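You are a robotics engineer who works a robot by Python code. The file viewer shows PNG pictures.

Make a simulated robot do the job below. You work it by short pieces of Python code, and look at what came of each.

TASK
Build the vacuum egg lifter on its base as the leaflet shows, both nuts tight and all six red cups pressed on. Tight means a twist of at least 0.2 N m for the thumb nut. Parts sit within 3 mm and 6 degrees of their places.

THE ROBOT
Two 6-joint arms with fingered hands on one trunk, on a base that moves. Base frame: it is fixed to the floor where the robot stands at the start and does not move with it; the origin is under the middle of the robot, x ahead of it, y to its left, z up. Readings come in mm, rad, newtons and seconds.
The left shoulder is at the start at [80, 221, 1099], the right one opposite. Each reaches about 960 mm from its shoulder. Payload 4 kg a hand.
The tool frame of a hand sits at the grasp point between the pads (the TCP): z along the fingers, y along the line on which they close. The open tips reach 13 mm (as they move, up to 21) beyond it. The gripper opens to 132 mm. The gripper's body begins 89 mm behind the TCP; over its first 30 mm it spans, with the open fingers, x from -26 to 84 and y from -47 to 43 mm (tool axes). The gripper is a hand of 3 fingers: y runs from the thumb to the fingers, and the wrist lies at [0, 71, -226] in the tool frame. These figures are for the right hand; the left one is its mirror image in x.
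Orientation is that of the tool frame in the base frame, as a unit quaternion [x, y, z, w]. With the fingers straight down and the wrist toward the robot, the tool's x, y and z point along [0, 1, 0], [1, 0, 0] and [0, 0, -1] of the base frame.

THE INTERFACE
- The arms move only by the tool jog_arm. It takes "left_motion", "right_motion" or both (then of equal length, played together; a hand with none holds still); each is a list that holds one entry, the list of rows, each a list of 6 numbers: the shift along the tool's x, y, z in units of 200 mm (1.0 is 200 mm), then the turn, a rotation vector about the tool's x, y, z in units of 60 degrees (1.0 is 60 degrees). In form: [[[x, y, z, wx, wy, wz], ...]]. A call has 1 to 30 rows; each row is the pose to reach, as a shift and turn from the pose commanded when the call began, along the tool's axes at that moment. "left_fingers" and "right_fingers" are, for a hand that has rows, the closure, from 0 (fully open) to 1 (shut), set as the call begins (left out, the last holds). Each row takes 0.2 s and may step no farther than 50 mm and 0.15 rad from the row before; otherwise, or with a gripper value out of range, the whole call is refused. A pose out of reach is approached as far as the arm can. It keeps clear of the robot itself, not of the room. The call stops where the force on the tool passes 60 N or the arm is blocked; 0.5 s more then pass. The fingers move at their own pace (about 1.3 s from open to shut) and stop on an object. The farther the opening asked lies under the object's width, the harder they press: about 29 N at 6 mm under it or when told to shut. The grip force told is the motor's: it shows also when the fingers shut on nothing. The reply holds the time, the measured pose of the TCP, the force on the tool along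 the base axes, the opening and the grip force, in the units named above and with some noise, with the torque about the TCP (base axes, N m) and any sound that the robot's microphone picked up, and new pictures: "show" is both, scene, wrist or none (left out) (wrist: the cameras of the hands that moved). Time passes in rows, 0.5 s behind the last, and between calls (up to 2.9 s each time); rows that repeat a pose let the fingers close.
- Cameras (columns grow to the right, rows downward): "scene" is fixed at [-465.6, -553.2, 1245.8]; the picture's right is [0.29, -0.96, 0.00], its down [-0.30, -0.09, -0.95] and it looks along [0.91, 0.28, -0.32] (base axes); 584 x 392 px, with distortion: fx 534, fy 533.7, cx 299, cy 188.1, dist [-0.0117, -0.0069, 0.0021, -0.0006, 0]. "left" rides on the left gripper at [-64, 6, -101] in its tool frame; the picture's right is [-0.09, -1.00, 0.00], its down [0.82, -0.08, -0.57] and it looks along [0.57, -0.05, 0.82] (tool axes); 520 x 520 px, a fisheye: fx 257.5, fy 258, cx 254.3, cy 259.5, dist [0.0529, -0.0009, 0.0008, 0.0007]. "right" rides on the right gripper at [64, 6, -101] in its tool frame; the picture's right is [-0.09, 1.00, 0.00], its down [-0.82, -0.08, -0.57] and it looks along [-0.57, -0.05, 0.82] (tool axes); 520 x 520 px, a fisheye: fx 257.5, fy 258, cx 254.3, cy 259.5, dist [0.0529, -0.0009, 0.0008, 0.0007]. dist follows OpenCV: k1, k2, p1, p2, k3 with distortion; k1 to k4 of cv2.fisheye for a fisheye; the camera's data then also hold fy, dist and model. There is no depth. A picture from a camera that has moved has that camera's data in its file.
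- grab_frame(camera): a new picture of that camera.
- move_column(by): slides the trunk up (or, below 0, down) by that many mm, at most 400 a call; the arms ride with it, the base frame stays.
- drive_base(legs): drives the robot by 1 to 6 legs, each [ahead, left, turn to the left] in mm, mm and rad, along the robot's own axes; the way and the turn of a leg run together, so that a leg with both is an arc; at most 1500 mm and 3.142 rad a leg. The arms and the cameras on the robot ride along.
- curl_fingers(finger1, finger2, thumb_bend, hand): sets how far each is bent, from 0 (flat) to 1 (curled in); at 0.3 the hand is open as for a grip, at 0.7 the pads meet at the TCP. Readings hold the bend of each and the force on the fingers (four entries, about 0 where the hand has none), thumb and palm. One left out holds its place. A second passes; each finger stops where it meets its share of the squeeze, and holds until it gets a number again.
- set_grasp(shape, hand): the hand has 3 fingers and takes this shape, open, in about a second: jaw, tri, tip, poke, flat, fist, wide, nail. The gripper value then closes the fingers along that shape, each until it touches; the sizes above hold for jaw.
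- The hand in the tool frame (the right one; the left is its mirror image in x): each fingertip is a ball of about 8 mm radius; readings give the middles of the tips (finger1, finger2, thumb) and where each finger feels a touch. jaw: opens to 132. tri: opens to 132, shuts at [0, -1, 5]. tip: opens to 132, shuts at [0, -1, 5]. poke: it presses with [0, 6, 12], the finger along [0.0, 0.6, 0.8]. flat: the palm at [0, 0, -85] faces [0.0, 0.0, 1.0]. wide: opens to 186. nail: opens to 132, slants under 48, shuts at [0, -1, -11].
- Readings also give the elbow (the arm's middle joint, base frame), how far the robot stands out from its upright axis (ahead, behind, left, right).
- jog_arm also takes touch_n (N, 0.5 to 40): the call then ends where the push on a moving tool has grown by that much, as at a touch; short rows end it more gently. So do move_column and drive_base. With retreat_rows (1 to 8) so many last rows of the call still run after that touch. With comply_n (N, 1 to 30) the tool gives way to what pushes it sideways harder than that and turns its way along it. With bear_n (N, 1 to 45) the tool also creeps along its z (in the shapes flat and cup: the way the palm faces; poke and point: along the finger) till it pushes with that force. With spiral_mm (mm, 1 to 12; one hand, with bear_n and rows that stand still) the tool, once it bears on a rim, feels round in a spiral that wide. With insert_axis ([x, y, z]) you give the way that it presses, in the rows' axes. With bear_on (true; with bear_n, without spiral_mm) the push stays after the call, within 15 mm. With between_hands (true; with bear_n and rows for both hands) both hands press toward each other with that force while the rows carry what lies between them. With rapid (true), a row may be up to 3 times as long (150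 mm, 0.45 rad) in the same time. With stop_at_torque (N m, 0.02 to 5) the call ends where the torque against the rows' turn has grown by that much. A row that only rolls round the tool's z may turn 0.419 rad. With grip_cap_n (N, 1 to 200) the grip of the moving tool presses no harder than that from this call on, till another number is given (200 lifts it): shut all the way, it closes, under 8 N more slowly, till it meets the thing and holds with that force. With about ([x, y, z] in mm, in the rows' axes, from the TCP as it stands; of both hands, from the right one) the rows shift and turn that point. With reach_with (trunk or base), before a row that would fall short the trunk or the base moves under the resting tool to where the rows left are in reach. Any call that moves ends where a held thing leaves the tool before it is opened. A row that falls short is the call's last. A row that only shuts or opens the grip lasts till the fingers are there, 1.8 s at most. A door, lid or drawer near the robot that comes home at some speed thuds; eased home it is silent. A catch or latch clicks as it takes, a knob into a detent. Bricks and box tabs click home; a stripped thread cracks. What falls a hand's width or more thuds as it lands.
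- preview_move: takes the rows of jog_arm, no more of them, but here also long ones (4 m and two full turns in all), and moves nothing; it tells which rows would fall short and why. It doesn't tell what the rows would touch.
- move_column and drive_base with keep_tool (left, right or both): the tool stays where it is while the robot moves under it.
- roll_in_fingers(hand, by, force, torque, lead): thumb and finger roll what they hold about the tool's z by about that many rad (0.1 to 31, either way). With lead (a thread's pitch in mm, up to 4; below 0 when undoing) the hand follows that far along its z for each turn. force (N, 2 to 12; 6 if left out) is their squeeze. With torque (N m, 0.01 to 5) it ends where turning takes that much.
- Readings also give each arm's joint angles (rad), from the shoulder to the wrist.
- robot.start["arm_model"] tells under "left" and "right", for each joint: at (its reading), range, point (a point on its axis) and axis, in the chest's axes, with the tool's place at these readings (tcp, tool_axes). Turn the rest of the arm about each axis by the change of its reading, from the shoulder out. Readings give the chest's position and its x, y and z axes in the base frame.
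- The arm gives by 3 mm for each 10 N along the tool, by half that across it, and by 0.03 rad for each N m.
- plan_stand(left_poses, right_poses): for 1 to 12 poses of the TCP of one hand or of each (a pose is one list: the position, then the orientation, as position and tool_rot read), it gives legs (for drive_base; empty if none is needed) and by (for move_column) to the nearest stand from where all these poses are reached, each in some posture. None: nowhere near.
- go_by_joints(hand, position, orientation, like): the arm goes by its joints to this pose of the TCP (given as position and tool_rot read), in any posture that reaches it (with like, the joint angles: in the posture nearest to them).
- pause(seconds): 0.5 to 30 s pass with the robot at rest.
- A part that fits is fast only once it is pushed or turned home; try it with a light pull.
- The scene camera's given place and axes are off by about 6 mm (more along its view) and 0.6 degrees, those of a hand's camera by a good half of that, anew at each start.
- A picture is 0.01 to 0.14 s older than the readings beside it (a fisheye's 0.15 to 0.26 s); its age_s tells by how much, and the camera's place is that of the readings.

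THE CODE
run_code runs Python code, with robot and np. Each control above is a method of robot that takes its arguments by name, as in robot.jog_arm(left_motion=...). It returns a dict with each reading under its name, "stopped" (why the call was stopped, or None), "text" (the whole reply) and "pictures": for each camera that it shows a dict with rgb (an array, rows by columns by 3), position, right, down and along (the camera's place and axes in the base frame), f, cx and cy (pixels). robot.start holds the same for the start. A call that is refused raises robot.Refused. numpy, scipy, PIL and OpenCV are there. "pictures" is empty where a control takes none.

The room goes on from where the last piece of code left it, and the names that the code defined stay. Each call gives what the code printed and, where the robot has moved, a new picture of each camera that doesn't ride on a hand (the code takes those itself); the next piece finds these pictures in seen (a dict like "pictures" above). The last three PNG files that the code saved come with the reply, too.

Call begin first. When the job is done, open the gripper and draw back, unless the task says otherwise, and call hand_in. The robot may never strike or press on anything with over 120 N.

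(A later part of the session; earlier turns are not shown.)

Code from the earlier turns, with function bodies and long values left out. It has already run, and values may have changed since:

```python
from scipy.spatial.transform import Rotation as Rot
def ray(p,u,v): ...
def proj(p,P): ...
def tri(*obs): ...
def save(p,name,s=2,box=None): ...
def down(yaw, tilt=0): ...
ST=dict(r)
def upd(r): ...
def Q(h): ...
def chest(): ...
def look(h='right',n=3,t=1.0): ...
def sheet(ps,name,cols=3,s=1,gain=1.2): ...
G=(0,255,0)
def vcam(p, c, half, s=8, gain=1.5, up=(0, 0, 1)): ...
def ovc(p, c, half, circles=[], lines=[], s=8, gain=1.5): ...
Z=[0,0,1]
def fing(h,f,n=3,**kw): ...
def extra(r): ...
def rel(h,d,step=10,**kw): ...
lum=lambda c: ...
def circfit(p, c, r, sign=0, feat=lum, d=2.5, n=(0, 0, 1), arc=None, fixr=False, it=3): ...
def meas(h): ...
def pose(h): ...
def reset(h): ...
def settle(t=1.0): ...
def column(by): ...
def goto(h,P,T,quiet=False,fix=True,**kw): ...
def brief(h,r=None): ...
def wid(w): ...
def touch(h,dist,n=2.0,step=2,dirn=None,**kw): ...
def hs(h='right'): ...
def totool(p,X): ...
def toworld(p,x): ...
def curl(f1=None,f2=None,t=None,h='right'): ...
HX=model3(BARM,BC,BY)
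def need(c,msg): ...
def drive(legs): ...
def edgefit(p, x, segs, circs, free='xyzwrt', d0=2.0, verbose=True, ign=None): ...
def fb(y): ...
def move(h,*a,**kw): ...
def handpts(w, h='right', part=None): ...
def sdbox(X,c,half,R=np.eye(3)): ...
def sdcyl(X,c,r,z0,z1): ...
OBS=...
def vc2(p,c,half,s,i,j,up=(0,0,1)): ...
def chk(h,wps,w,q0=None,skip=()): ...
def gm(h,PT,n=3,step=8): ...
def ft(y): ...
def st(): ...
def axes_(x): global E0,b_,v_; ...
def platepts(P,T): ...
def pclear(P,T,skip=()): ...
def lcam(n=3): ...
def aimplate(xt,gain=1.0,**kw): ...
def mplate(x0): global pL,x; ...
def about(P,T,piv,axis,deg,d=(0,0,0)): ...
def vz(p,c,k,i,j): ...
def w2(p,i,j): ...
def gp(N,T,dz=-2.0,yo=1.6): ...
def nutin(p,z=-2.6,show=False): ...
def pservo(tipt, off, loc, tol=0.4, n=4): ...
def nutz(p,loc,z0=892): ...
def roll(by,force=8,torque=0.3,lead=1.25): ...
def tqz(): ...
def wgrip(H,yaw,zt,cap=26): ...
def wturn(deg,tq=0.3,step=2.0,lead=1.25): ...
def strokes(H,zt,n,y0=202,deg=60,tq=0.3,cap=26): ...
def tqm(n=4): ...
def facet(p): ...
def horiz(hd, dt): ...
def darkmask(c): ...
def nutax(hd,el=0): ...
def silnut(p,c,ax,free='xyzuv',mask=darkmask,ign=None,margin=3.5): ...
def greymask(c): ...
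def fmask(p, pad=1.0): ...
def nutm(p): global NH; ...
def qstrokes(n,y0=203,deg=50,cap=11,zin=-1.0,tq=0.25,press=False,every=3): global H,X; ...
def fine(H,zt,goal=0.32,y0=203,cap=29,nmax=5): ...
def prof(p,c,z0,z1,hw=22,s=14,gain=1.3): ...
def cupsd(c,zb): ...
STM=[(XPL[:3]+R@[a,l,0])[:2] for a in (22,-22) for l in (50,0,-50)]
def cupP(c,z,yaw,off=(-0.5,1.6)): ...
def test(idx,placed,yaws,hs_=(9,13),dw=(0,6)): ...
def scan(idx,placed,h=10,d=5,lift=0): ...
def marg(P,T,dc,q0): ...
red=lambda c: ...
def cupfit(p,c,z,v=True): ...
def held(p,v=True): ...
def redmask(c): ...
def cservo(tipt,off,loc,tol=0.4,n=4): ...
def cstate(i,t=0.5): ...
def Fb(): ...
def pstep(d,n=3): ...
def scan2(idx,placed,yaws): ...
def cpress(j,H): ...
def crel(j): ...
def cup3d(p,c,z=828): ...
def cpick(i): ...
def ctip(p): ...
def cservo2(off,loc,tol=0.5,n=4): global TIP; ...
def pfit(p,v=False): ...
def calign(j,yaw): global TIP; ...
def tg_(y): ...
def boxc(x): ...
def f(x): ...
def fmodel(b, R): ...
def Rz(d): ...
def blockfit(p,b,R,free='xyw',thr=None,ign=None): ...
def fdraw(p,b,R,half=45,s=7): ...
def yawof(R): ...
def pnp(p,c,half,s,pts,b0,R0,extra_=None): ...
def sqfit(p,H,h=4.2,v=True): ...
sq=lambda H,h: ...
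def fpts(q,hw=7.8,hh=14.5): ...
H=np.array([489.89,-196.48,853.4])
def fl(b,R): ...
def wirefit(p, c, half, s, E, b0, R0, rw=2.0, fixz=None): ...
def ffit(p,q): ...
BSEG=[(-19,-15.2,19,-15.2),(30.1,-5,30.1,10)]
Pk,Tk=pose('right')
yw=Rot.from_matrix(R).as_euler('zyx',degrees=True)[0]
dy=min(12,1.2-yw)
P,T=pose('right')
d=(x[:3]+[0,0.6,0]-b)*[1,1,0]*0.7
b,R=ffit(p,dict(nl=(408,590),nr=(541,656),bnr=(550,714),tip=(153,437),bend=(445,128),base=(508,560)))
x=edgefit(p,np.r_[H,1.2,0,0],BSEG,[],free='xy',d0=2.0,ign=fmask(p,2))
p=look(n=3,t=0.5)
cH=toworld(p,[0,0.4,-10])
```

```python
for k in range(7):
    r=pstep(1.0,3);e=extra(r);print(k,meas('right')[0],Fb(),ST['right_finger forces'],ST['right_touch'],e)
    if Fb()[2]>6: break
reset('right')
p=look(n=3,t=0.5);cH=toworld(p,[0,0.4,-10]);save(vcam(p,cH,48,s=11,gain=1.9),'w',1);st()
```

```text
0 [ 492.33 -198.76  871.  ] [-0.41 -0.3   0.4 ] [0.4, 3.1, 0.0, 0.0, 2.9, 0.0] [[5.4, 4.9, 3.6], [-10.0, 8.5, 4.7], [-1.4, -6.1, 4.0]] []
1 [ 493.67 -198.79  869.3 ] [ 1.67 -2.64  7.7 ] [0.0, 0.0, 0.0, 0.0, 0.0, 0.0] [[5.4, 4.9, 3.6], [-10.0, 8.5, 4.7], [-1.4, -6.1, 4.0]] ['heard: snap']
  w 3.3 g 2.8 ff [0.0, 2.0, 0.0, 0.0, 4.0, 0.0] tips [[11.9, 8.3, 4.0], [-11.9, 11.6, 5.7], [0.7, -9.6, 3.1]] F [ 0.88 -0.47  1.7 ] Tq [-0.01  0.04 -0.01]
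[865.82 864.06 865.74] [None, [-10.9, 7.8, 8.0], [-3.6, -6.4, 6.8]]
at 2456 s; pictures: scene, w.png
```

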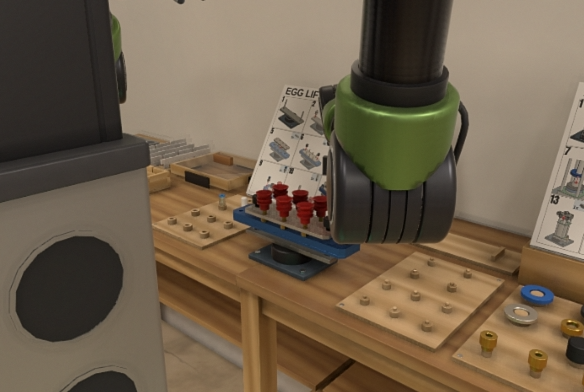

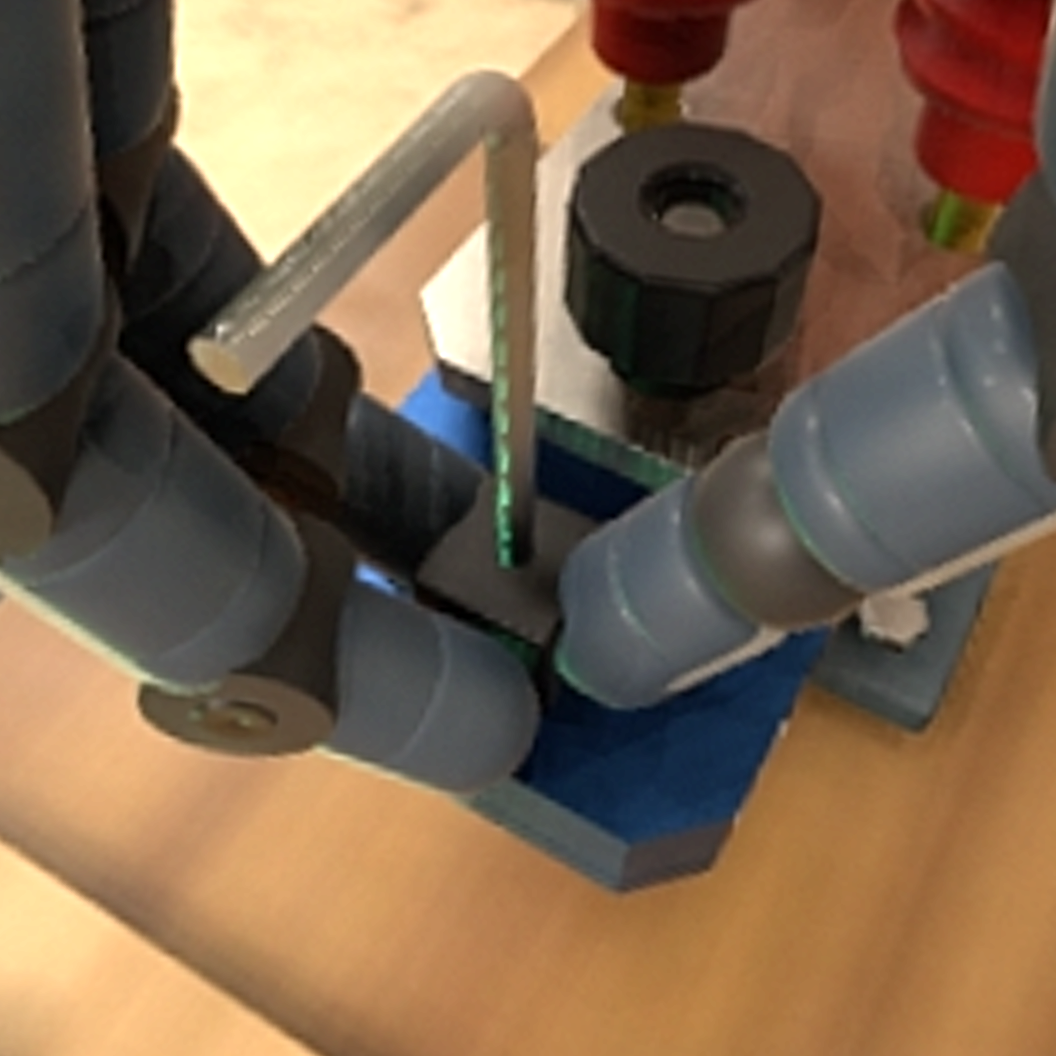

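```python
b,R=ffit(p,dict(nl=(415,583),nr=(546,645),tip=(220,364),bend=(497,103),base=(517,553)))
for k in range(3):
    r=pstep(-1.0,3);print(k,Fb(),extra(r))
    if Fb()[2]<-1.5: break
r=fing('right',wid(26),n=5);reset('right');st()
r=touch('right',10,n=3,step=2,dirn=[0,0,1]);need(not r['stopped'],'up')
P,T=pose('right');gm('right',(np.array([490.2,-196.5,P[2]+2]),down(183)),n=3,step=3)
fing('right',wid(44),n=4)
r=touch('right',75,n=3,step=5,dirn=[0,0,1]);need(not r['stopped'],'up')
OBS['feeler']=lambda X:np.minimum(sdbox(X,np.array([490,-196.5,861]),np.array([8,8,8])),sdbox(X,np.array([490.3,-209,894]),np.array([2.5,15,30])))
goto('right',[490,-215,960],down(150),step=10)
p=look();save(p,'w',2)
```

```text
res [ 0.2  1.1  0.4 -0.6 -0.4 -0.1  0.5  0.3 -0.6 -0.7]
tool [-6.06  0.81  4.04] zyx [-0.42 -1.43  0.25] top-H [-1.29  2.41 11.7 ] peg-H [ -0.62   2.53 -15.29]
0 [ 0.86 -1.37  4.5 ] []
1 [-1.39  1.56 -2.  ] []
  w 25.4 g 0.2 ff [0.0, 0.0, 0.1, 0.0, 0.1, 0.0] tips [[11.9, 21.6, 4.7], [-11.4, 21.3, 5.0], [0.4, -21.6, 4.6]] F [ 0.58 -0.06  0.6 ] Tq [-0.01  0.04  0.02]
[867.8  867.2  865.66] [None, [-9.3, 9.1, 9.4], [-1.9, -6.2, 4.1]]
r P [ 492.78 -198.55  883.2 ] yaw 209.8 z [-0.036, -0.035, -0.999] F [ 0.3  -0.63 -0.5 ] w 25.4 g 0.1 []
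r P [ 490.42 -196.56  882.7 ] yaw 183.1 z [-0.003, 0.007, -1.0] F [ 0.34 -0.5   1.  ] w 25.4 g 0.1 
r P [ 491.44 -196.63  957.1 ] yaw 183.1 z [-0.002, 0.008, -1.0] F [-0.27  0.1  -0.1 ] w 43.0 g 0.0 []
r P [ 490.91 -214.42  958.4 ] yaw 150.2 z [0.003, -0.0, -1.0] F [ 0.04 -0.31  0.  ] w 43.0 g 0.0
at 2476 s; pictures: scene, w.png
```

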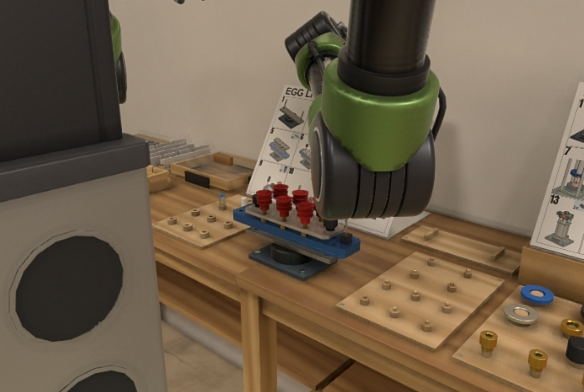

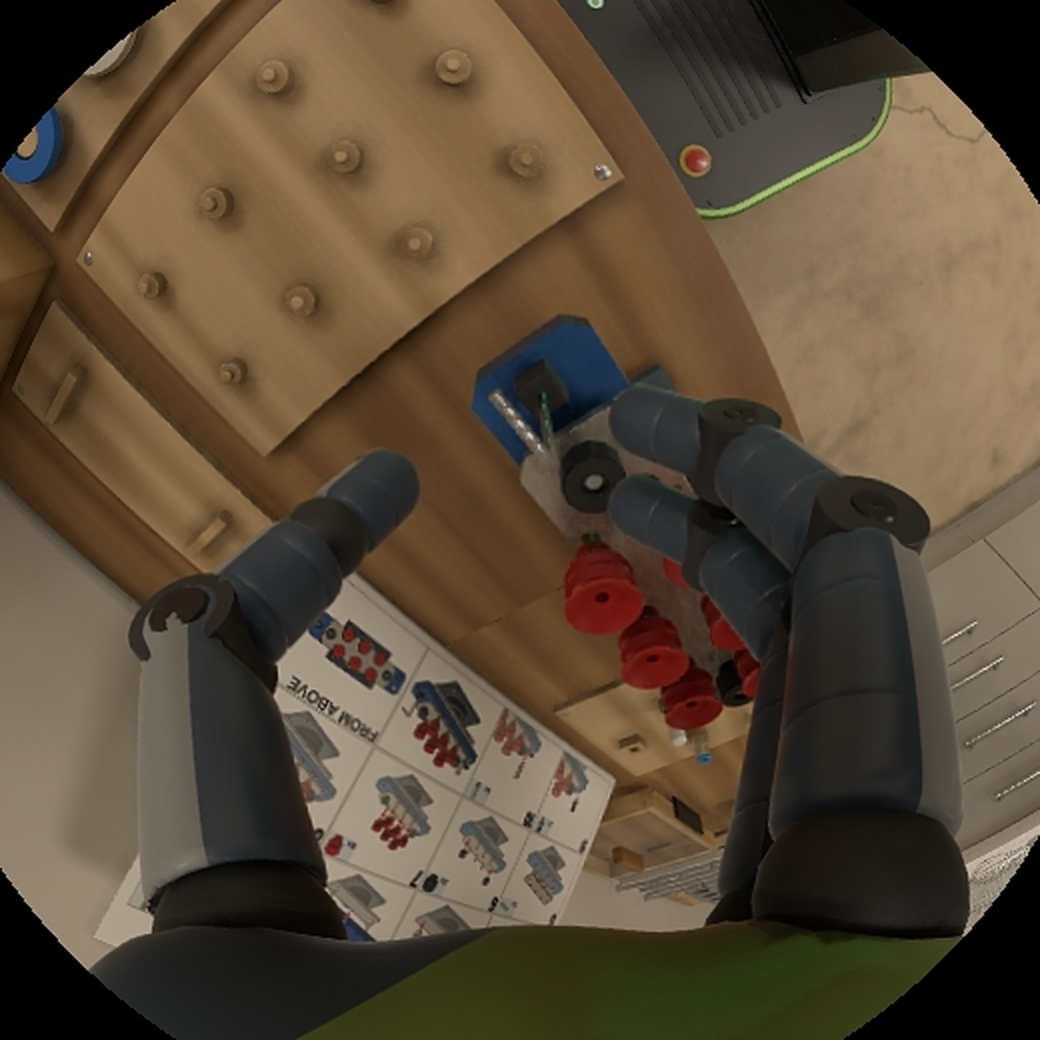

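```python
wps=[pose('right'),(np.array([500,-215,1040.]),down(150)),(np.array([560,-200,1040.]),down(170))];chk('right',wps,44)
for w_ in wps[1:]: move('right',*w_,step=20,quiet=True)
column(-50)
drive([[0,300,0]]);brief('right')
q0=Q('right')
for y in (140,160,180,200,220):
    print(y,[marg(np.array(P,float),down(y),np.zeros(3),q0)[:2] for P in ([560,218,812],[560,218,940],[562,143,822],[470,49,870],[470,49,940],[500,50,880])])
```

```text
to [ 500. -215. 1040.] margin 0.15 [('feeler', (30.0, 'f2'))]
to [ 560. -200. 1040.] margin 0.17 [('feeler', (100.0, 'f1')), ('on2', (121.2, 'f2'))]
[] [46.6, -10.1, -0.431] [  49.62   11.66 1411.8 ]
r P [558.62 113.63 990.9 ] yaw 170.3 z [-0.002, -0.003, -1.0] F [0.11 0.71 0.3 ] w 43.0 g 0.0 
140 [(0.49, 4), (0.28, 6), (0.51, 6), (0.27, 6), (0.12, 6), (0.29, 6)]
160 [(0.75, 4), (0.46, 6), (0.7, 6), (0.48, 6), (0.32, 6), (0.5, 6)]
180 [(0.9, 4), (0.62, 6), (0.74, 7), (0.61, 7), (0.49, 6), (0.56, 7)]
200 [(0.49, 7), (0.35, 7), (0.32, 7), (0.23, 7), (0.18, 7), (0.18, 7)]
220 [(-1, 7), (-1, 7), (-1, 7), (-1, 7), (-1, 7), (-1, 7)]
at 2484 s; pictures: scene
```

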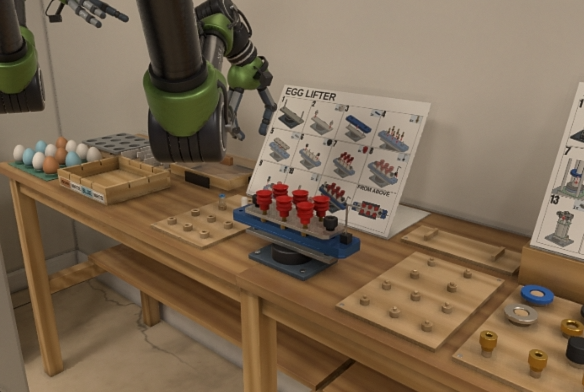

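```python
fing('right',wid(90),n=3)
goto('right',[580,150,870],down(180),step=18)
pA=look(n=5)
goto('right',[570,215,860],down(150),step=12)
pB=look(n=5)
cf=[560.5,218.4];cs=[562,143]
sheet([prof(pA,cf,785,840,hw=18,s=14),prof(pB,cf,785,840,hw=18,s=14),prof(pA,cs,785,840,hw=18,s=14)],'c',3,gain=1)
save(pA,'w',2)
```

```text
r P [580.79 150.78 869.3 ] yaw 180.1 z [-0.004, 0.0, -1.0] F [-0.18  0.14 -0.4 ] w 90.9 g 0.0 
r P [569.64 214.21 859.7 ] yaw 150.2 z [0.004, -0.004, -1.0] F [-0.28 -0.35 -0.3 ] w 90.9 g 0.1 
Traceback (most recent call last):
  File "code275", line 8, in <module>
    sheet([prof(pA,cf,785,840,hw=18,s=14),prof(pB,cf,785,840,hw=18,s=14),prof(pA,cs,785,840,hw=18,s=14)],'c',3,gain=1)
           ~~~~^^^^^^^^^^^^^^^^^^^^^^^^^^
  File "code212", line 6, in prof
    for r_ in range(-20,21,5): i=int((r_+hw)*s);im[:,i]=im[:,i]*0.6+[0,100,0]
                                                        ~~^^^^^
IndexError: index 532 is out of bounds for axis 1 with size 504
at 2495 s; pictures: scene
```

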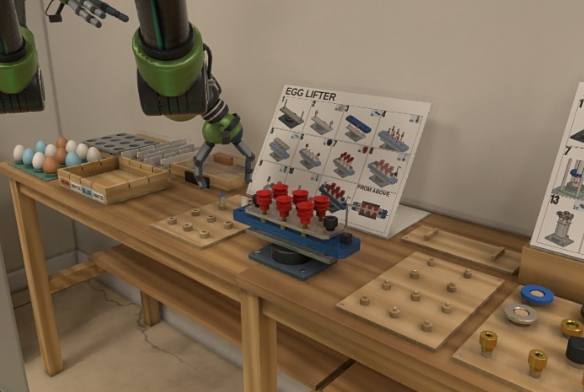

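```python
sheet([vcam(pA,cf+[808],22,s=11),vcam(pB,cf+[808],22,s=11),vcam(pA,cs+[812],22,s=11),vcam(pB,cs+[812],22,s=11)],'c',2,gain=1)
sheet([prof(pA,cf,780,845,s=12),prof(pB,cf,780,845,s=12)],'d',2,gain=1)
save(pA,'w',2)
```

```text
at 2495 s; pictures: c.png, d.png, w.png
```

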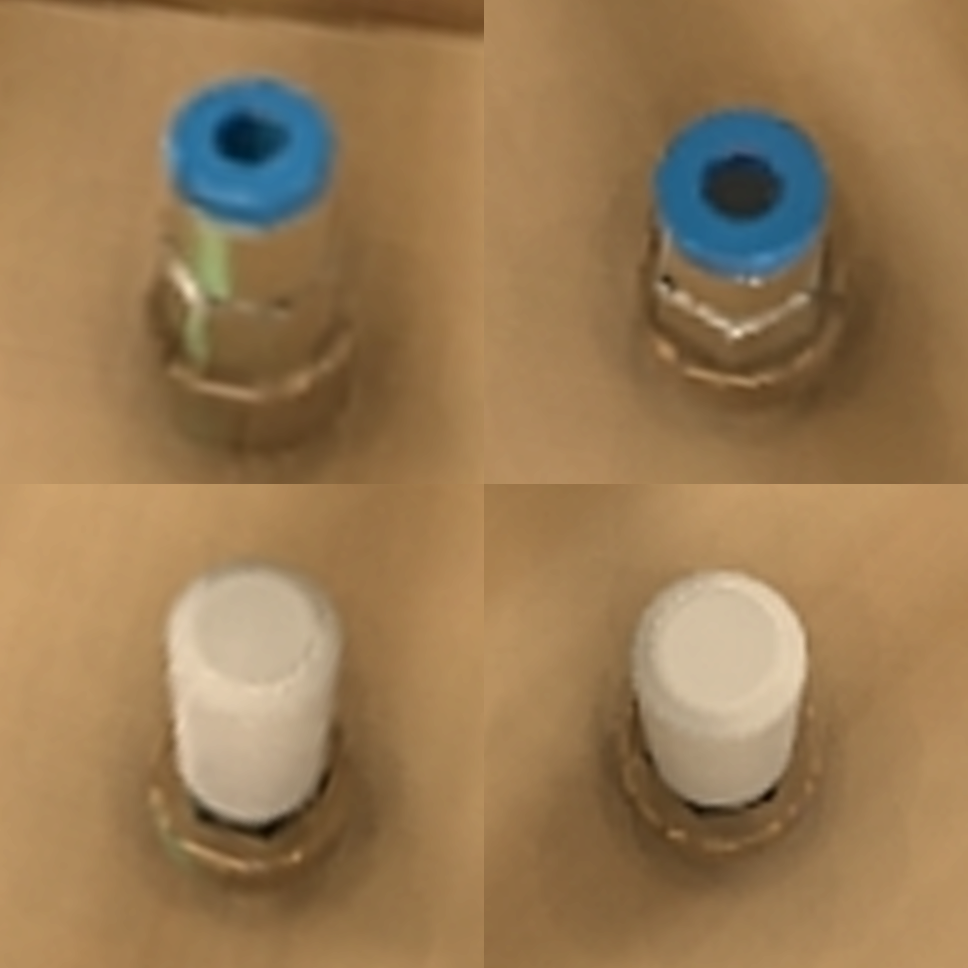

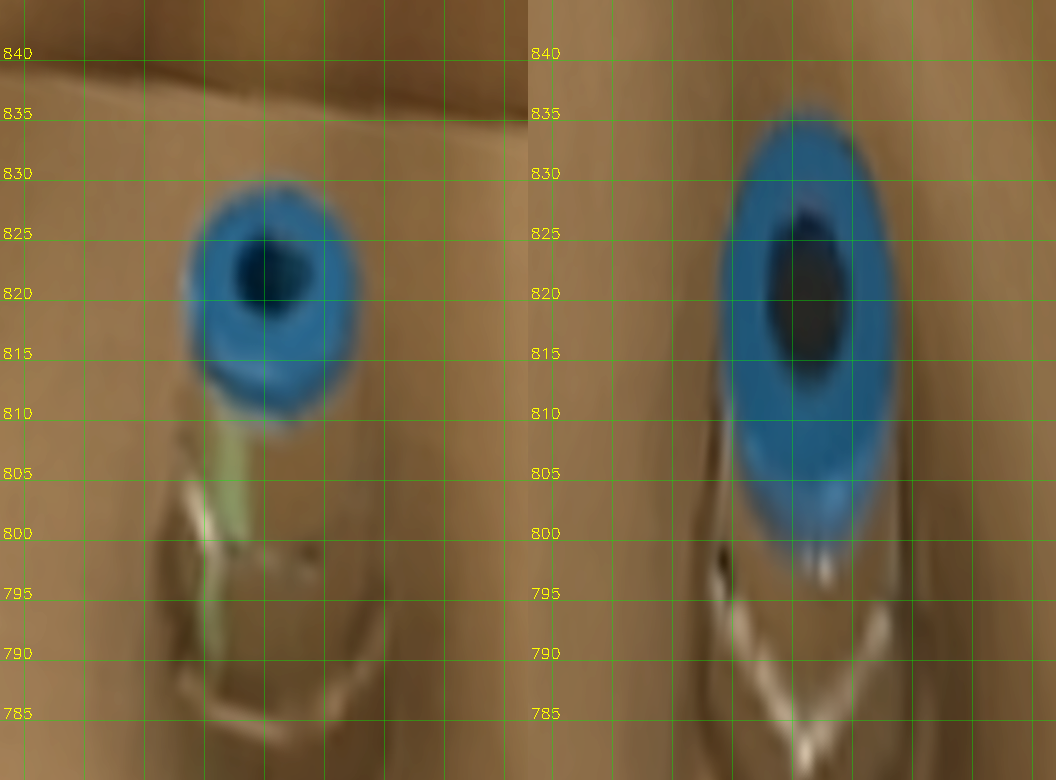

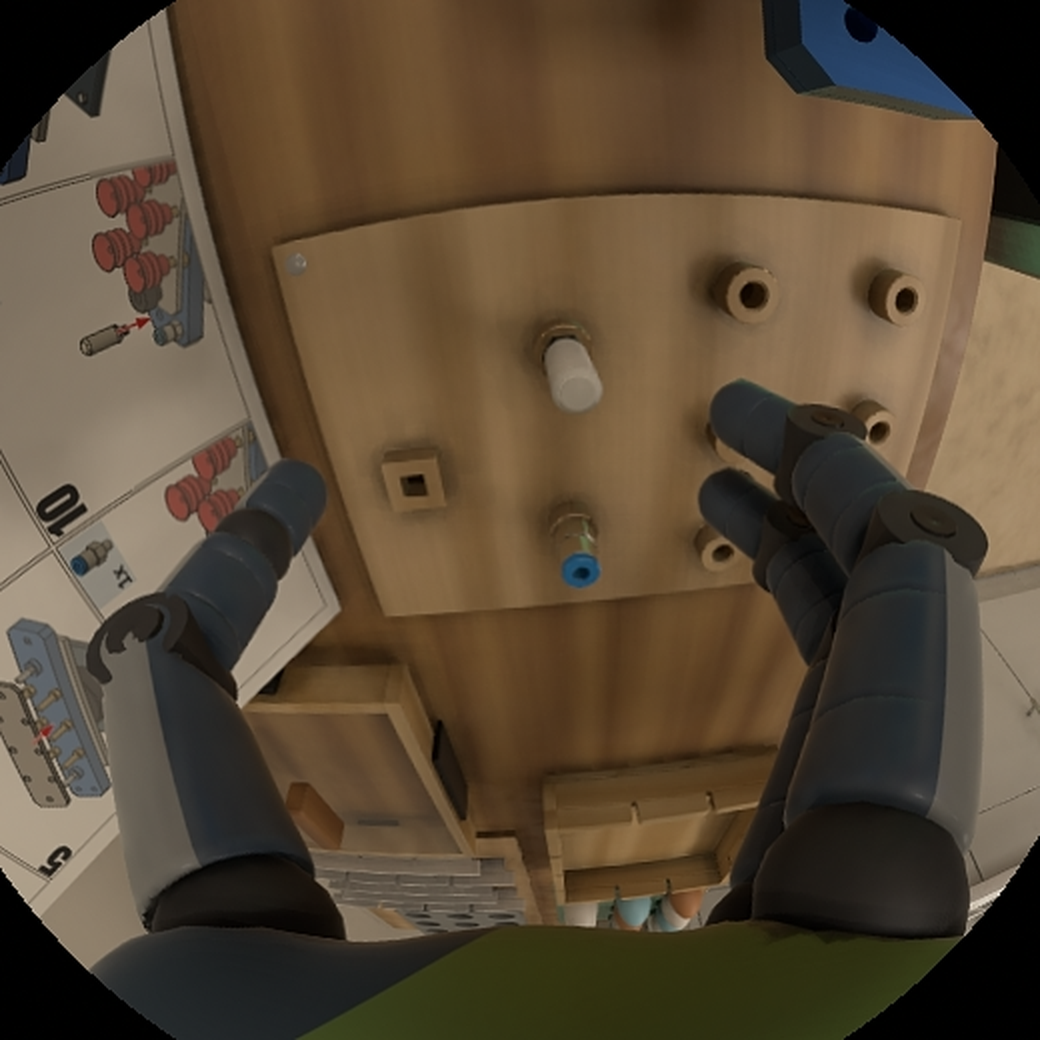

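```python
def clear2(P,T,y1,y2,yt,skip=(),n=2):
    Hs={'f1':handpts(2*(y1-7.8))['f1'],'f2':handpts(2*(y2-7.8))['f2'],'t':handpts(2*(yt-8.7))['t'],'b':handpts(20)['b']};res=[]
    for k,S in Hs.items():
        X=S[:,:3]@T.T+P
        for o,f_ in OBS.items():
            if o not in skip: res.append((round(float((f_(X)-S[:,3]).min()),1),k,o))
    return sorted(res)[:n]
def pinP(c,z,yaw,off=(-6,-1)):
    T=down(yaw);return np.array([c[0],c[1],z])-T@[off[0],off[1],4.7],T
for y in range(140,205,10):
    o=[clear2(*pinP(cf,813.5,y),30,19.5,22,skip=('fit',),n=1),clear2(*pinP(HX[7],868.5,y),30,18,20.5,n=1),clear2(*pinP(cs,823,y),30,19.5,22,skip=('sil','fit'),n=1)]
    OBS['fit2']=lambda X:sdcyl(X,HX[7],8,853,877)
    o+=[clear2(*pinP(HX[6],878,y),30,18,20.5,n=2),clear2(*pinP(HX[6],882,y),30,18,20.5,n=1)];OBS.pop('fit2');print(y,o)
```

```text
140 [[(16.2, 'f1', 'ltray')], [(-10.9, 't', 'nutL')], [(25.7, 'f1', 'ltray')], [(-7.4, 'f1', 'fit2'), (-0.5, 't', 'plate')], [(-3.7, 'f1', 'fit2')]]
150 [[(16.2, 'f1', 'ltray')], [(-5.8, 't', 'nutL')], [(25.7, 'f1', 'ltray')], [(-7.7, 'f1', 'fit2'), (2.0, 't', 'plate')], [(-3.7, 'f1', 'fit2')]]
160 [[(16.2, 'f1', 'ltray')], [(-1.2, 't', 'plate')], [(25.7, 'f1', 'ltray')], [(-7.7, 'f1', 'fit2'), (2.1, 'f2', 'fit2')], [(-3.7, 'f1', 'fit2')]]
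170 [[(16.2, 'f1', 'ltray')], [(1.8, 't', 'plate')], [(25.7, 'f1', 'ltray')], [(-3.9, 'f1', 'fit2'), (-1.5, 'f2', 'fit2')], [(-2.0, 'f1', 'fit2')]]
180 [[(16.2, 'f1', 'ltray')], [(3.8, 't', 'bar')], [(25.7, 'f1', 'ltray')], [(-4.4, 'f2', 'fit2'), (1.2, 'f1', 'fit2')], [(-1.6, 'f2', 'fit2')]]
190 [[(16.2, 'f1', 'ltray')], [(3.8, 't', 'bar')], [(25.7, 'f1', 'ltray')], [(-5.4, 'f2', 'fit2'), (-3.4, 'f1', 'nutL')], [(-3.4, 'f1', 'nutL')]]
200 [[(16.2, 'f1', 'ltray')], [(0.2, 'f1', 'plate')], [(25.7, 'f1', 'ltray')], [(-9.7, 'f1', 'nutL'), (-6.1, 'f2', 'fit2')], [(-9.7, 'f1', 'nutL')]]
at 2495 s; pictures: none, as the robot has not moved
```

```python
blue=lambda c:(c[...,2].astype(float)-c[...,0])
def capfit(p,c,n=(0,0,1),v=True):
    c1,r1,e1=circfit(p,c,7.2,-1,blue,d=2.5,n=n,arc=(0,95));c2,r2,e2=circfit(p,c1,3.3,1,lum,d=1.6,n=n)
    if v: print('  cap',c1,r1,e1,'bore',c2,r2,e2)
    return c1,c2
ob=[]
for p_ in (pA,pB):
    c1,c2=capfit(p_,[561.5,218.4,821.5]);ob.append((p_,*proj(p_,c1)[0]))
CT,e=tri(*ob);print(CT,e)
TD=down(180);fing('right',wid(40),n=4,grip_cap_n=6)
move('right',*pinP(CT,860,180),step=10,quiet=True)
curl(fb(30),fb(19.5),ft(22));hs()
gm('right',pinP(CT,836,180),n=3,step=5)
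p=look(t=0.5);c1,c2=capfit(p,CT);print(totool(p,c1))
save(ovc(p,c1,35,[(c1,7.2,Z,G),(c2,3.3,Z,G)],s=10),'w',1)
```

```text
cap [561.09 218.76 821.5 ] 7.1 0.17 bore [561.01 218.94 821.5 ] 2.95 0.11
  cap [561.45 217.55 821.5 ] 7.1 0.1 bore [561.45 217.56 821.5 ] 3.12 0.13
[561.21 216.85 823.52] [0.1, 0.1]
  w 40.0 g 0.2 ff [0.0, 0.1, 0.0, 0.0, 0.1, 0.1] tips [[12.1, 30.7, 6.4], [-11.7, 21.2, 5.8], [-0.4, -23.4, 4.8]] F [ 0.45  0.21 -0.3 ] Tq [-0.02  0.   -0.03]
r P [561.35 212.11 840.3 ] yaw 179.8 z [0.003, 0.001, -1.0] F [ 0.4   0.08 -0.1 ] w 39.8 g 0.0 
  cap [561.05 216.7  823.52] 6.95 0.1 bore [561.06 216.62 823.52] 3.0 0.16
[-4.57 -0.59 16.48]
at 2502 s; pictures: scene, w.png
```

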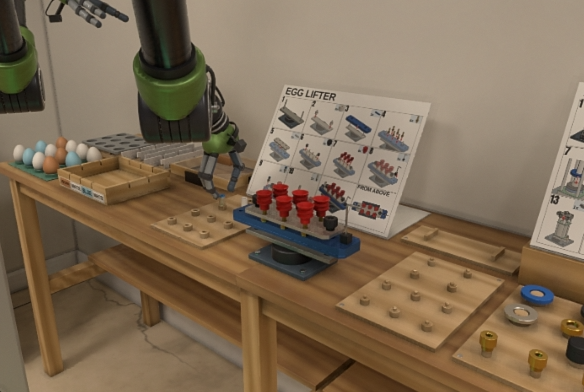

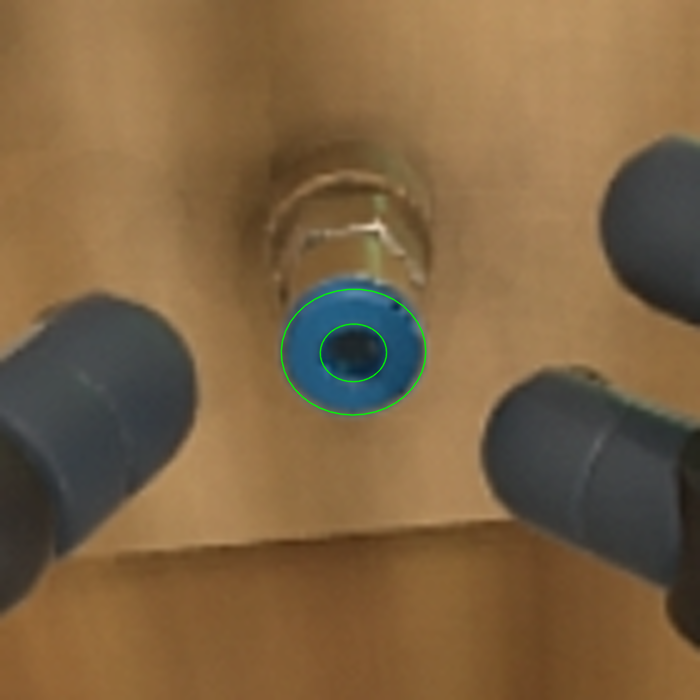

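```python
c1,c2=capfit(p,[561.1,217,823]);tg=np.array([-6,-1.0,-4.3])
gm('right',((c1+c2)/2-TD@tg,TD),n=3,step=4)
for k in range(3):
    p=look(t=0.6,n=2);c1,c2=capfit(p,c1);t=totool(p,(c1+c2)/2);print(t)
    if abs((t-tg)[0])<0.6 and abs((t-tg)[1])<1.0 and abs((t-tg)[2])<1.3: break
    rel('right',TD@(t-tg)*0.8,quiet=True)
pre=t.copy();i0=ovc(p,c1,30,[(c1,7,Z,G)],s=10)
curl(None,0.76,0.76);st()
p=look(t=0.5,n=3);c1,c2=capfit(p,c1);print(totool(p,c1),totool(p,c2));st()
sheet([i0,ovc(p,c1,30,[(c1,7,Z,G)],s=10)],'w',2,gain=1)
```

```text
cap [561.09 216.97 823.  ] 6.99 0.09 bore [561.06 216.93 823.  ] 3.02 0.16
r P [559.67 210.99 818.4 ] yaw 179.8 z [0.003, 0.001, -1.0] F [0.41 0.3  0.2 ] w 39.8 g 0.0 
  cap [560.74 216.74 823.  ] 6.88 0.09 bore [560.71 216.65 823.  ] 3.01 0.17
[-5.33 -1.04 -4.46]
  cap [560.73 216.67 823.  ] 6.88 0.1 bore [560.7  216.52 823.  ] 2.99 0.13
[-5.36 -1.05 -4.4 ]
  cap [561.01 216.97 823.  ] 6.97 0.08 bore [560.96 217.02 823.  ] 3.06 0.07
[-6.11 -1.61 -3.8 ]
  w 29.7 g 3.0 ff [0.0, 3.3, 0.0, 0.1, 3.5, 0.1] tips [[12.1, 30.7, 6.4], [-12.2, 13.5, 3.8], [-0.2, -11.8, 4.4]] F [-0.24 -0.44  0.2 ] Tq [ 0.   -0.01  0.01]
[812.47 815.13 814.58] [None, [-10.2, 6.7, 4.6], [-4.4, -6.0, 3.0]]
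  cap [559.65 217.64 823.  ] 7.0 0.07 bore [559.48 217.62 823.  ] 2.96 0.15
[-6.72 -0.21 -3.8 ] [-6.7  -0.04 -3.8 ]
  w 29.4 g 3.9 ff [0.0, 3.7, 0.1, 0.0, 3.8, 0.0] tips [[12.1, 30.7, 6.4], [-12.2, 13.5, 3.8], [0.4, -11.2, 2.7]] F [-0.45 -0.21  0.  ] Tq [0.   0.01 0.02]
[812.47 815.13 816.28] [None, [-9.7, 7.1, 4.2], [-3.5, -4.9, 3.1]]
at 2509 s; pictures: scene, w.png
```

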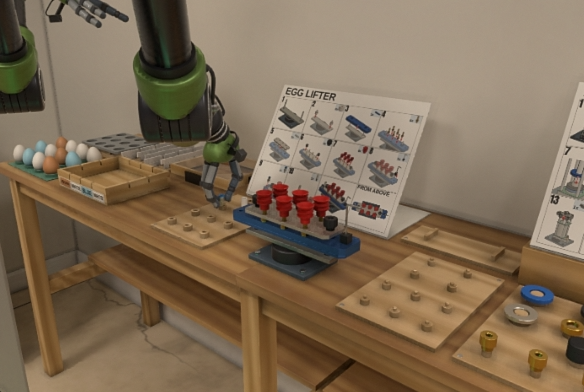

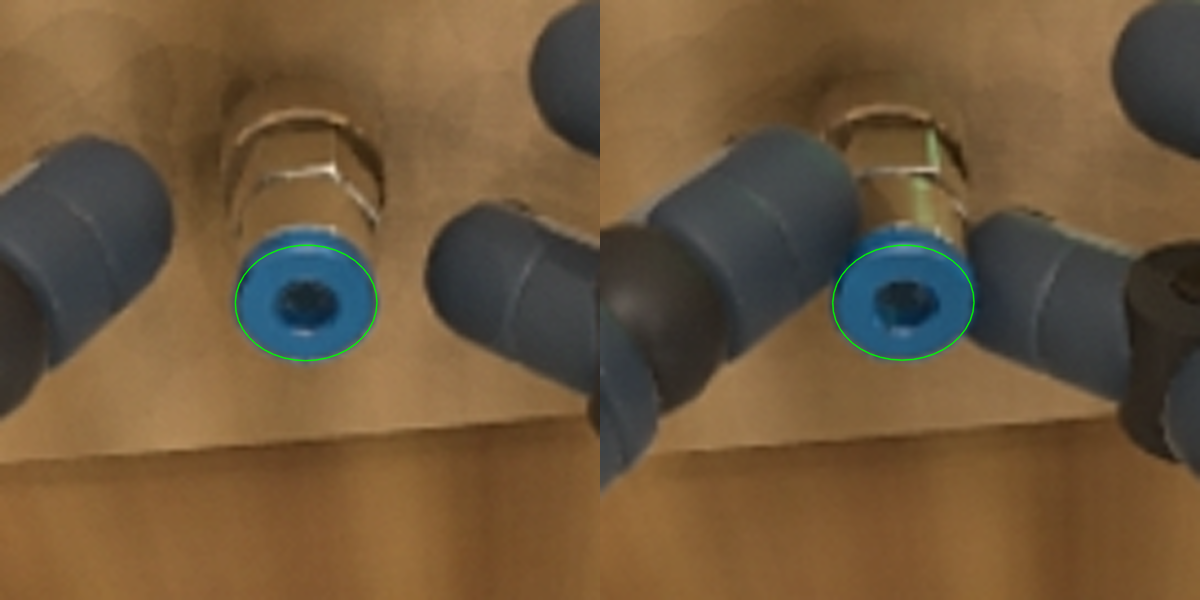

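```python
pG=p
rel('right',[-0.8,0,0],quiet=True)
r=touch('right',18,n=3,step=2,dirn=[0,0,1]);need(not r['stopped'],'lift');st()
OBS.pop('fit',None)
rel('right',[0,0,25],step=6,quiet=True)
p=look(t=0.5,n=3);c1,c2=capfit(p,toworld(p,[-6.5,0,-3.8]));print(totool(p,c1),totool(p,c2));i0=vcam(p,toworld(p,[-6,0,8]),24,s=13)
need(min(ST['right_finger forces'][1],ST['right_finger forces'][4])>2,'lost')
P,T=pose('right');move('right',[P[0],P[1],925],TD,step=12,quiet=True)
goto('right',np.r_[HX[7][:2],925]-TD@[-6.3,0,0],TD,step=12,fix=False)
goto('right',np.r_[HX[7][:2],903]-TD@[-6.3,0,0],TD,step=8,fix=False)
p=look(t=0.5,n=4);c1,c2=capfit(p,toworld(p,[-6.5,0,-3.8]));print(totool(p,c1),totool(p,c2));st()
cH=toworld(p,[-6,0,8]);sheet([i0,vcam(p,cH,24,s=13)],'c',2,gain=1);save(p,'w',2)
```

```text
r P [559.4  209.44 835.8 ] yaw 179.8 z [0.003, 0.001, -1.0] F [ 0.36 -0.05 -0.6 ] w 29.2 g 3.7 []
  w 29.2 g 3.7 ff [0.1, 3.6, 0.0, 0.1, 3.6, 0.1] tips [[12.1, 30.7, 6.4], [-12.2, 13.5, 3.8], [0.3, -13.1, 2.8]] F [ 0.36 -0.05 -0.6 ] Tq [ 0.02  0.02 -0.06]
[830.47 833.13 834.19] [None, [-10.5, 7.2, 4.1], [-3.8, -6.1, 2.2]]
  cap [558.98 216.58 864.57] 7.0 0.08 bore [558.99 216.54 864.57] 2.91 0.12
[-6.68 -0.29 -3.8 ] [-6.64 -0.3  -3.8 ]
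r P [469.42  43.46 922.3 ] yaw 180.3 z [-0.008, 0.003, -1.0] F [ 0.88 -0.69 -0.3 ] w 29.1 g 3.1 
r P [470.27  43.52 903.3 ] yaw 179.8 z [-0.003, 0.002, -1.0] F [-0.89  0.02 -0.3 ] w 29.1 g 3.4 
  cap [470.69  51.15 906.98] 6.9 0.09 bore [470.67  51.2  906.98] 3.03 0.13
[-7.67 -1.06 -3.8 ] [-7.71 -1.04 -3.8 ]
  w 29.1 g 3.4 ff [0.0, 3.3, 0.0, 0.1, 3.1, 0.0] tips [[12.1, 30.7, 6.4], [-12.2, 13.5, 3.8], [0.3, -13.1, 2.8]] F [-0.31 -0.04 -0.7 ] Tq [-0.   -0.02  0.  ]
[896.71 899.31 900.25] [None, [-11.0, 7.5, 4.2], [-4.0, -6.1, 4.6]]
at 2522 s; pictures: scene, c.png, w.png
```

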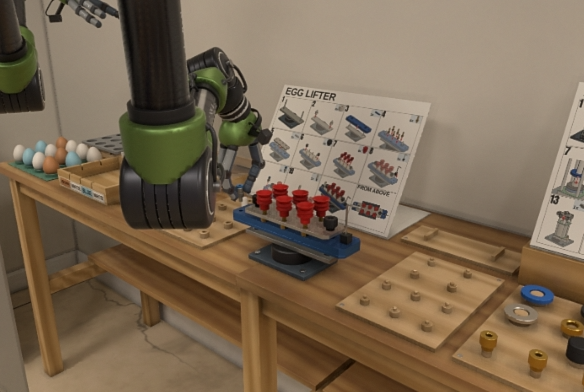

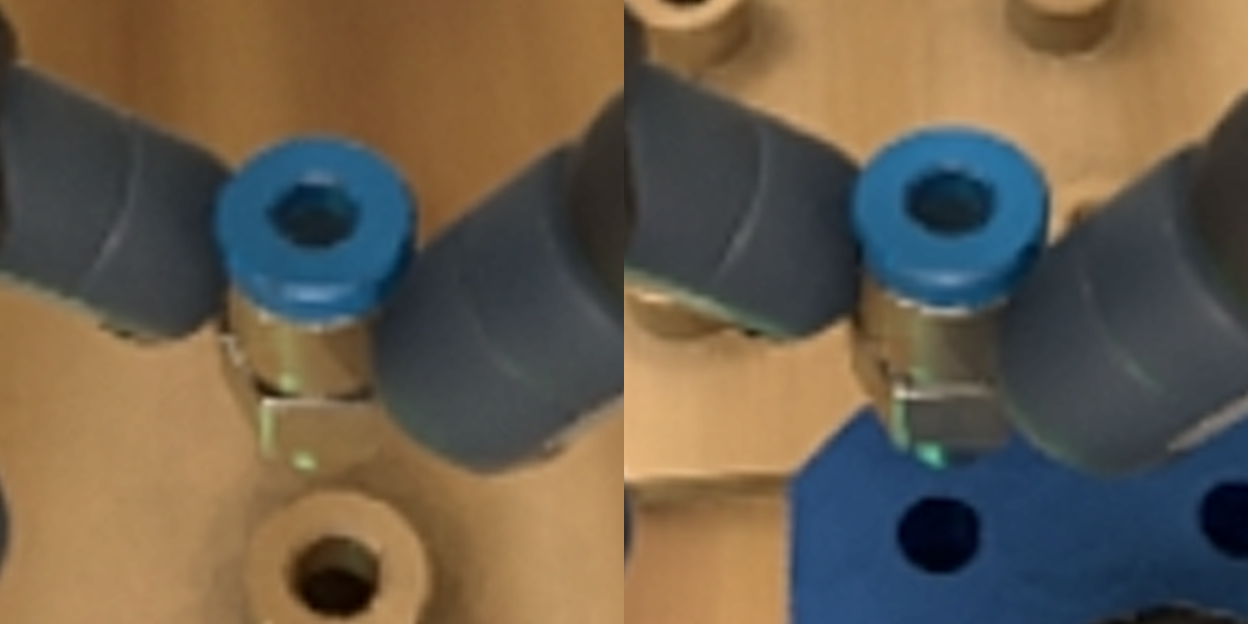

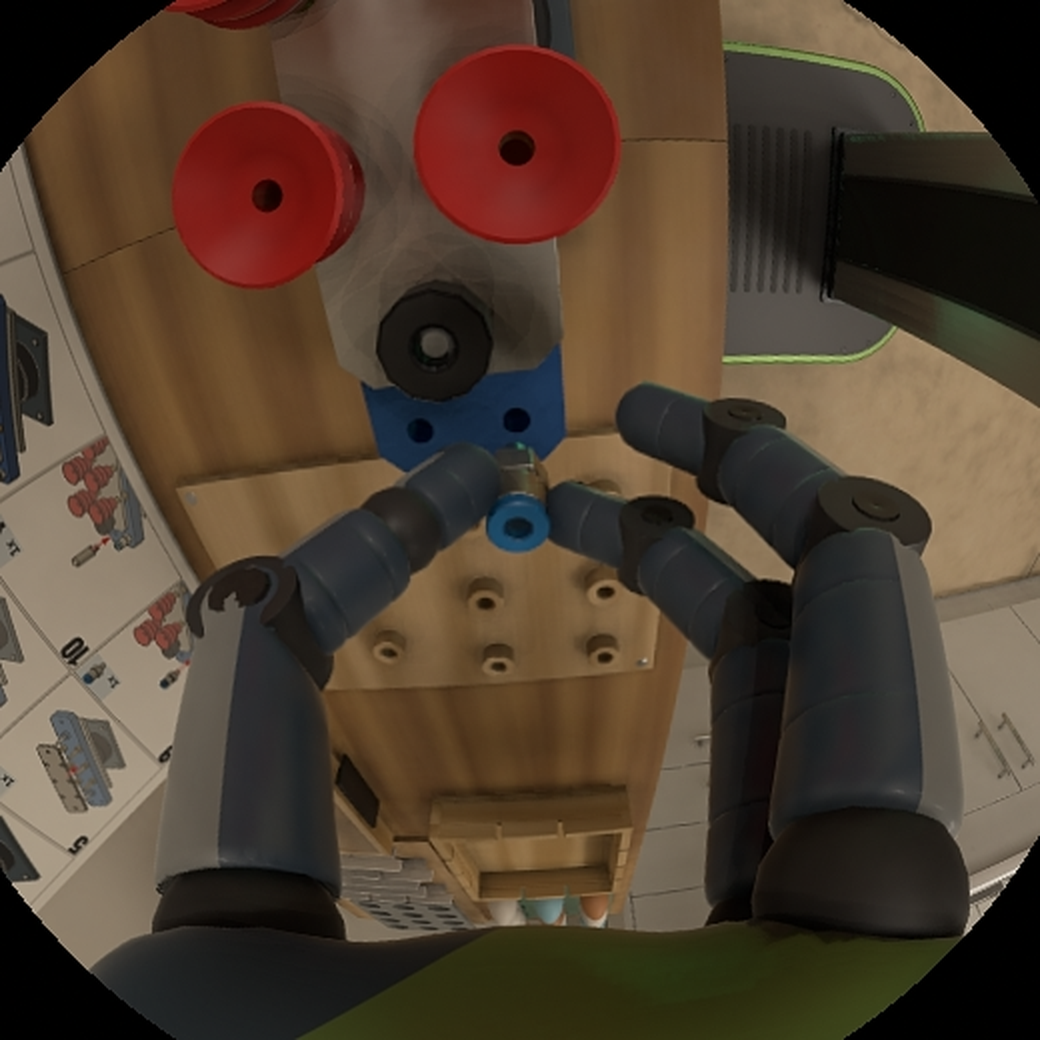

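```python
P,T=p['pose']
o,d=ray(*vc2(p,cH,24,13,312,468));ot=totool(p,o);dt=T.T@d;E=ot+dt*(32-ot[2])/dt[2];print('spigot near edge',E)
SP=E-[3.6,0,0];top_=totool(p,(c1+c2)/2);print('tip',SP,'lean',np.degrees((SP-top_)[:2]/36))
def hole(p,c): 
    c_,r_,e_=circfit(p,[c[0],c[1],853.4],4.2,1,blue,d=2.2);print('  hole',c_,r_,e_);return c_
H7=hole(p,HX[7]);H6=hole(p,HX[6]);print(np.linalg.norm(H7-H6))
def nutref(p):
    c_,r_,e_=circfit(p,[485.3,14.3,889],12.5,1,lum,d=2.5);return c_
def ref(p):
    a=[circfit(p,[STM[k][0]-0.5,STM[k][1]-0.5,904.5],2.9,1,lum,d=2.2)[0] for k in (0,3)];return np.mean(a,0)
print(ref(p),nutref(p))
d=H7+[0,0,3]-toworld(p,SP);print(d)
r=rel('right',d,step=4,touch_n=2.5,quiet=True);need(not r['stopped'],'touch')
p=look(t=0.6,n=3);c1,c2=capfit(p,toworld(p,[-7.5,-1,-3.8]));print(totool(p,c1),totool(p,c2));st()
cH=toworld(p,[-6,0,8]);save(vcam(p,cH,30,s=16),'c',1);print(ref(p),nutref(p),toworld(p,SP)-H7)
```

```text
spigot near edge [-4.67  0.01 32.  ]
tip [-8.27  0.01 32.  ] lean [-0.92  1.68]
  hole [469.92  49.93 853.4 ] 4.02 0.13
  hole [499.98  50.36 853.4 ] 3.9 0.12
30.058115467990547
[486.47 -23.06 904.5 ] [485.56  14.46 889.  ]
[  0.36  -1.87 -14.78]
  cap [471.46  48.2  892.57] 6.87 0.09 bore [471.3   48.13 892.57] 2.98 0.12
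[-7.79 -1.09 -3.8 ] [-7.72 -0.94 -3.8 ]
  w 29.1 g 3.4 ff [0.0, 3.2, 0.1, 0.0, 3.1, 0.0] tips [[12.1, 30.7, 6.4], [-12.2, 13.5, 3.8], [0.3, -13.1, 2.8]] F [ 0.04 -0.09  0.  ] Tq [0.01 0.02 0.  ]
[882.08 884.67 885.59] [None, [-10.0, 7.7, 4.1], [-4.1, -5.7, 3.4]]
[486.01 -23.47 904.5 ] [485.16  13.79 889.  ] [ 0.35 -1.19  3.38]
at 2524 s; pictures: scene, c.png
```

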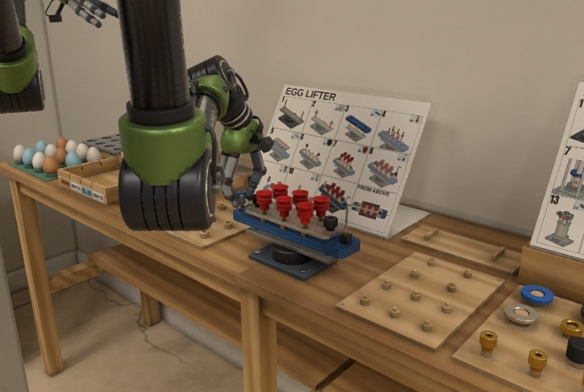

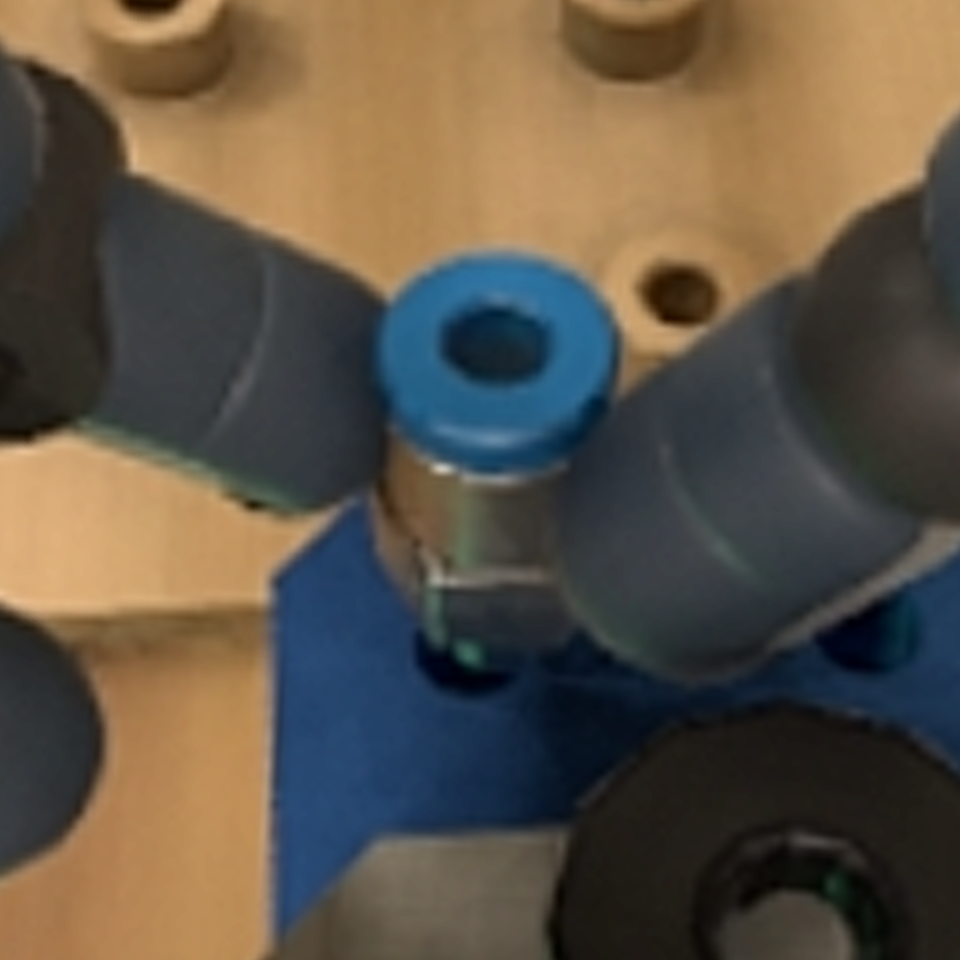

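```python
rel('right',[-1.0,0.3,0],quiet=True);settle(0.5)
r=touch('right',11,n=2,step=0.8)
p=look(t=0.5,n=3);c1,c2=capfit(p,toworld(p,[-7.5,-1,-3.8]));print(totool(p,c1),totool(p,c2));st()
cH=toworld(p,[-6,0,8]);save(vcam(p,cH,30,s=16),'c',1);print(ref(p),nutref(p),toworld(p,SP)-H7)
```

```text
r P [469.35  41.   878.7 ] yaw 179.8 z [-0.003, 0.002, -1.0] F [-0.52  0.64  0.4 ] w 27.4 g 1.7 []
  cap [471.94  50.16 881.94] 7.0 0.09 bore [472.13  50.56 881.94] 2.85 0.1
[-8.77 -2.55 -3.8 ] [-9.17 -2.74 -3.8 ]
  w 27.4 g 1.7 ff [0.0, 1.7, 0.0, 0.0, 1.5, 0.1] tips [[12.1, 30.7, 6.4], [-11.4, 9.3, 2.7], [0.1, -8.6, 2.1]] F [-0.23 -0.22 -0.5 ] Tq [-0.02  0.01 -0.02]
[871.58 875.26 875.78] [None, [-9.8, 6.0, 4.0], [-4.0, -6.0, 1.5]]
[486.39 -23.65 904.5 ] [485.51  13.74 889.  ] [-0.62 -0.19 -7.26]
at 2529 s; pictures: scene, c.png
```

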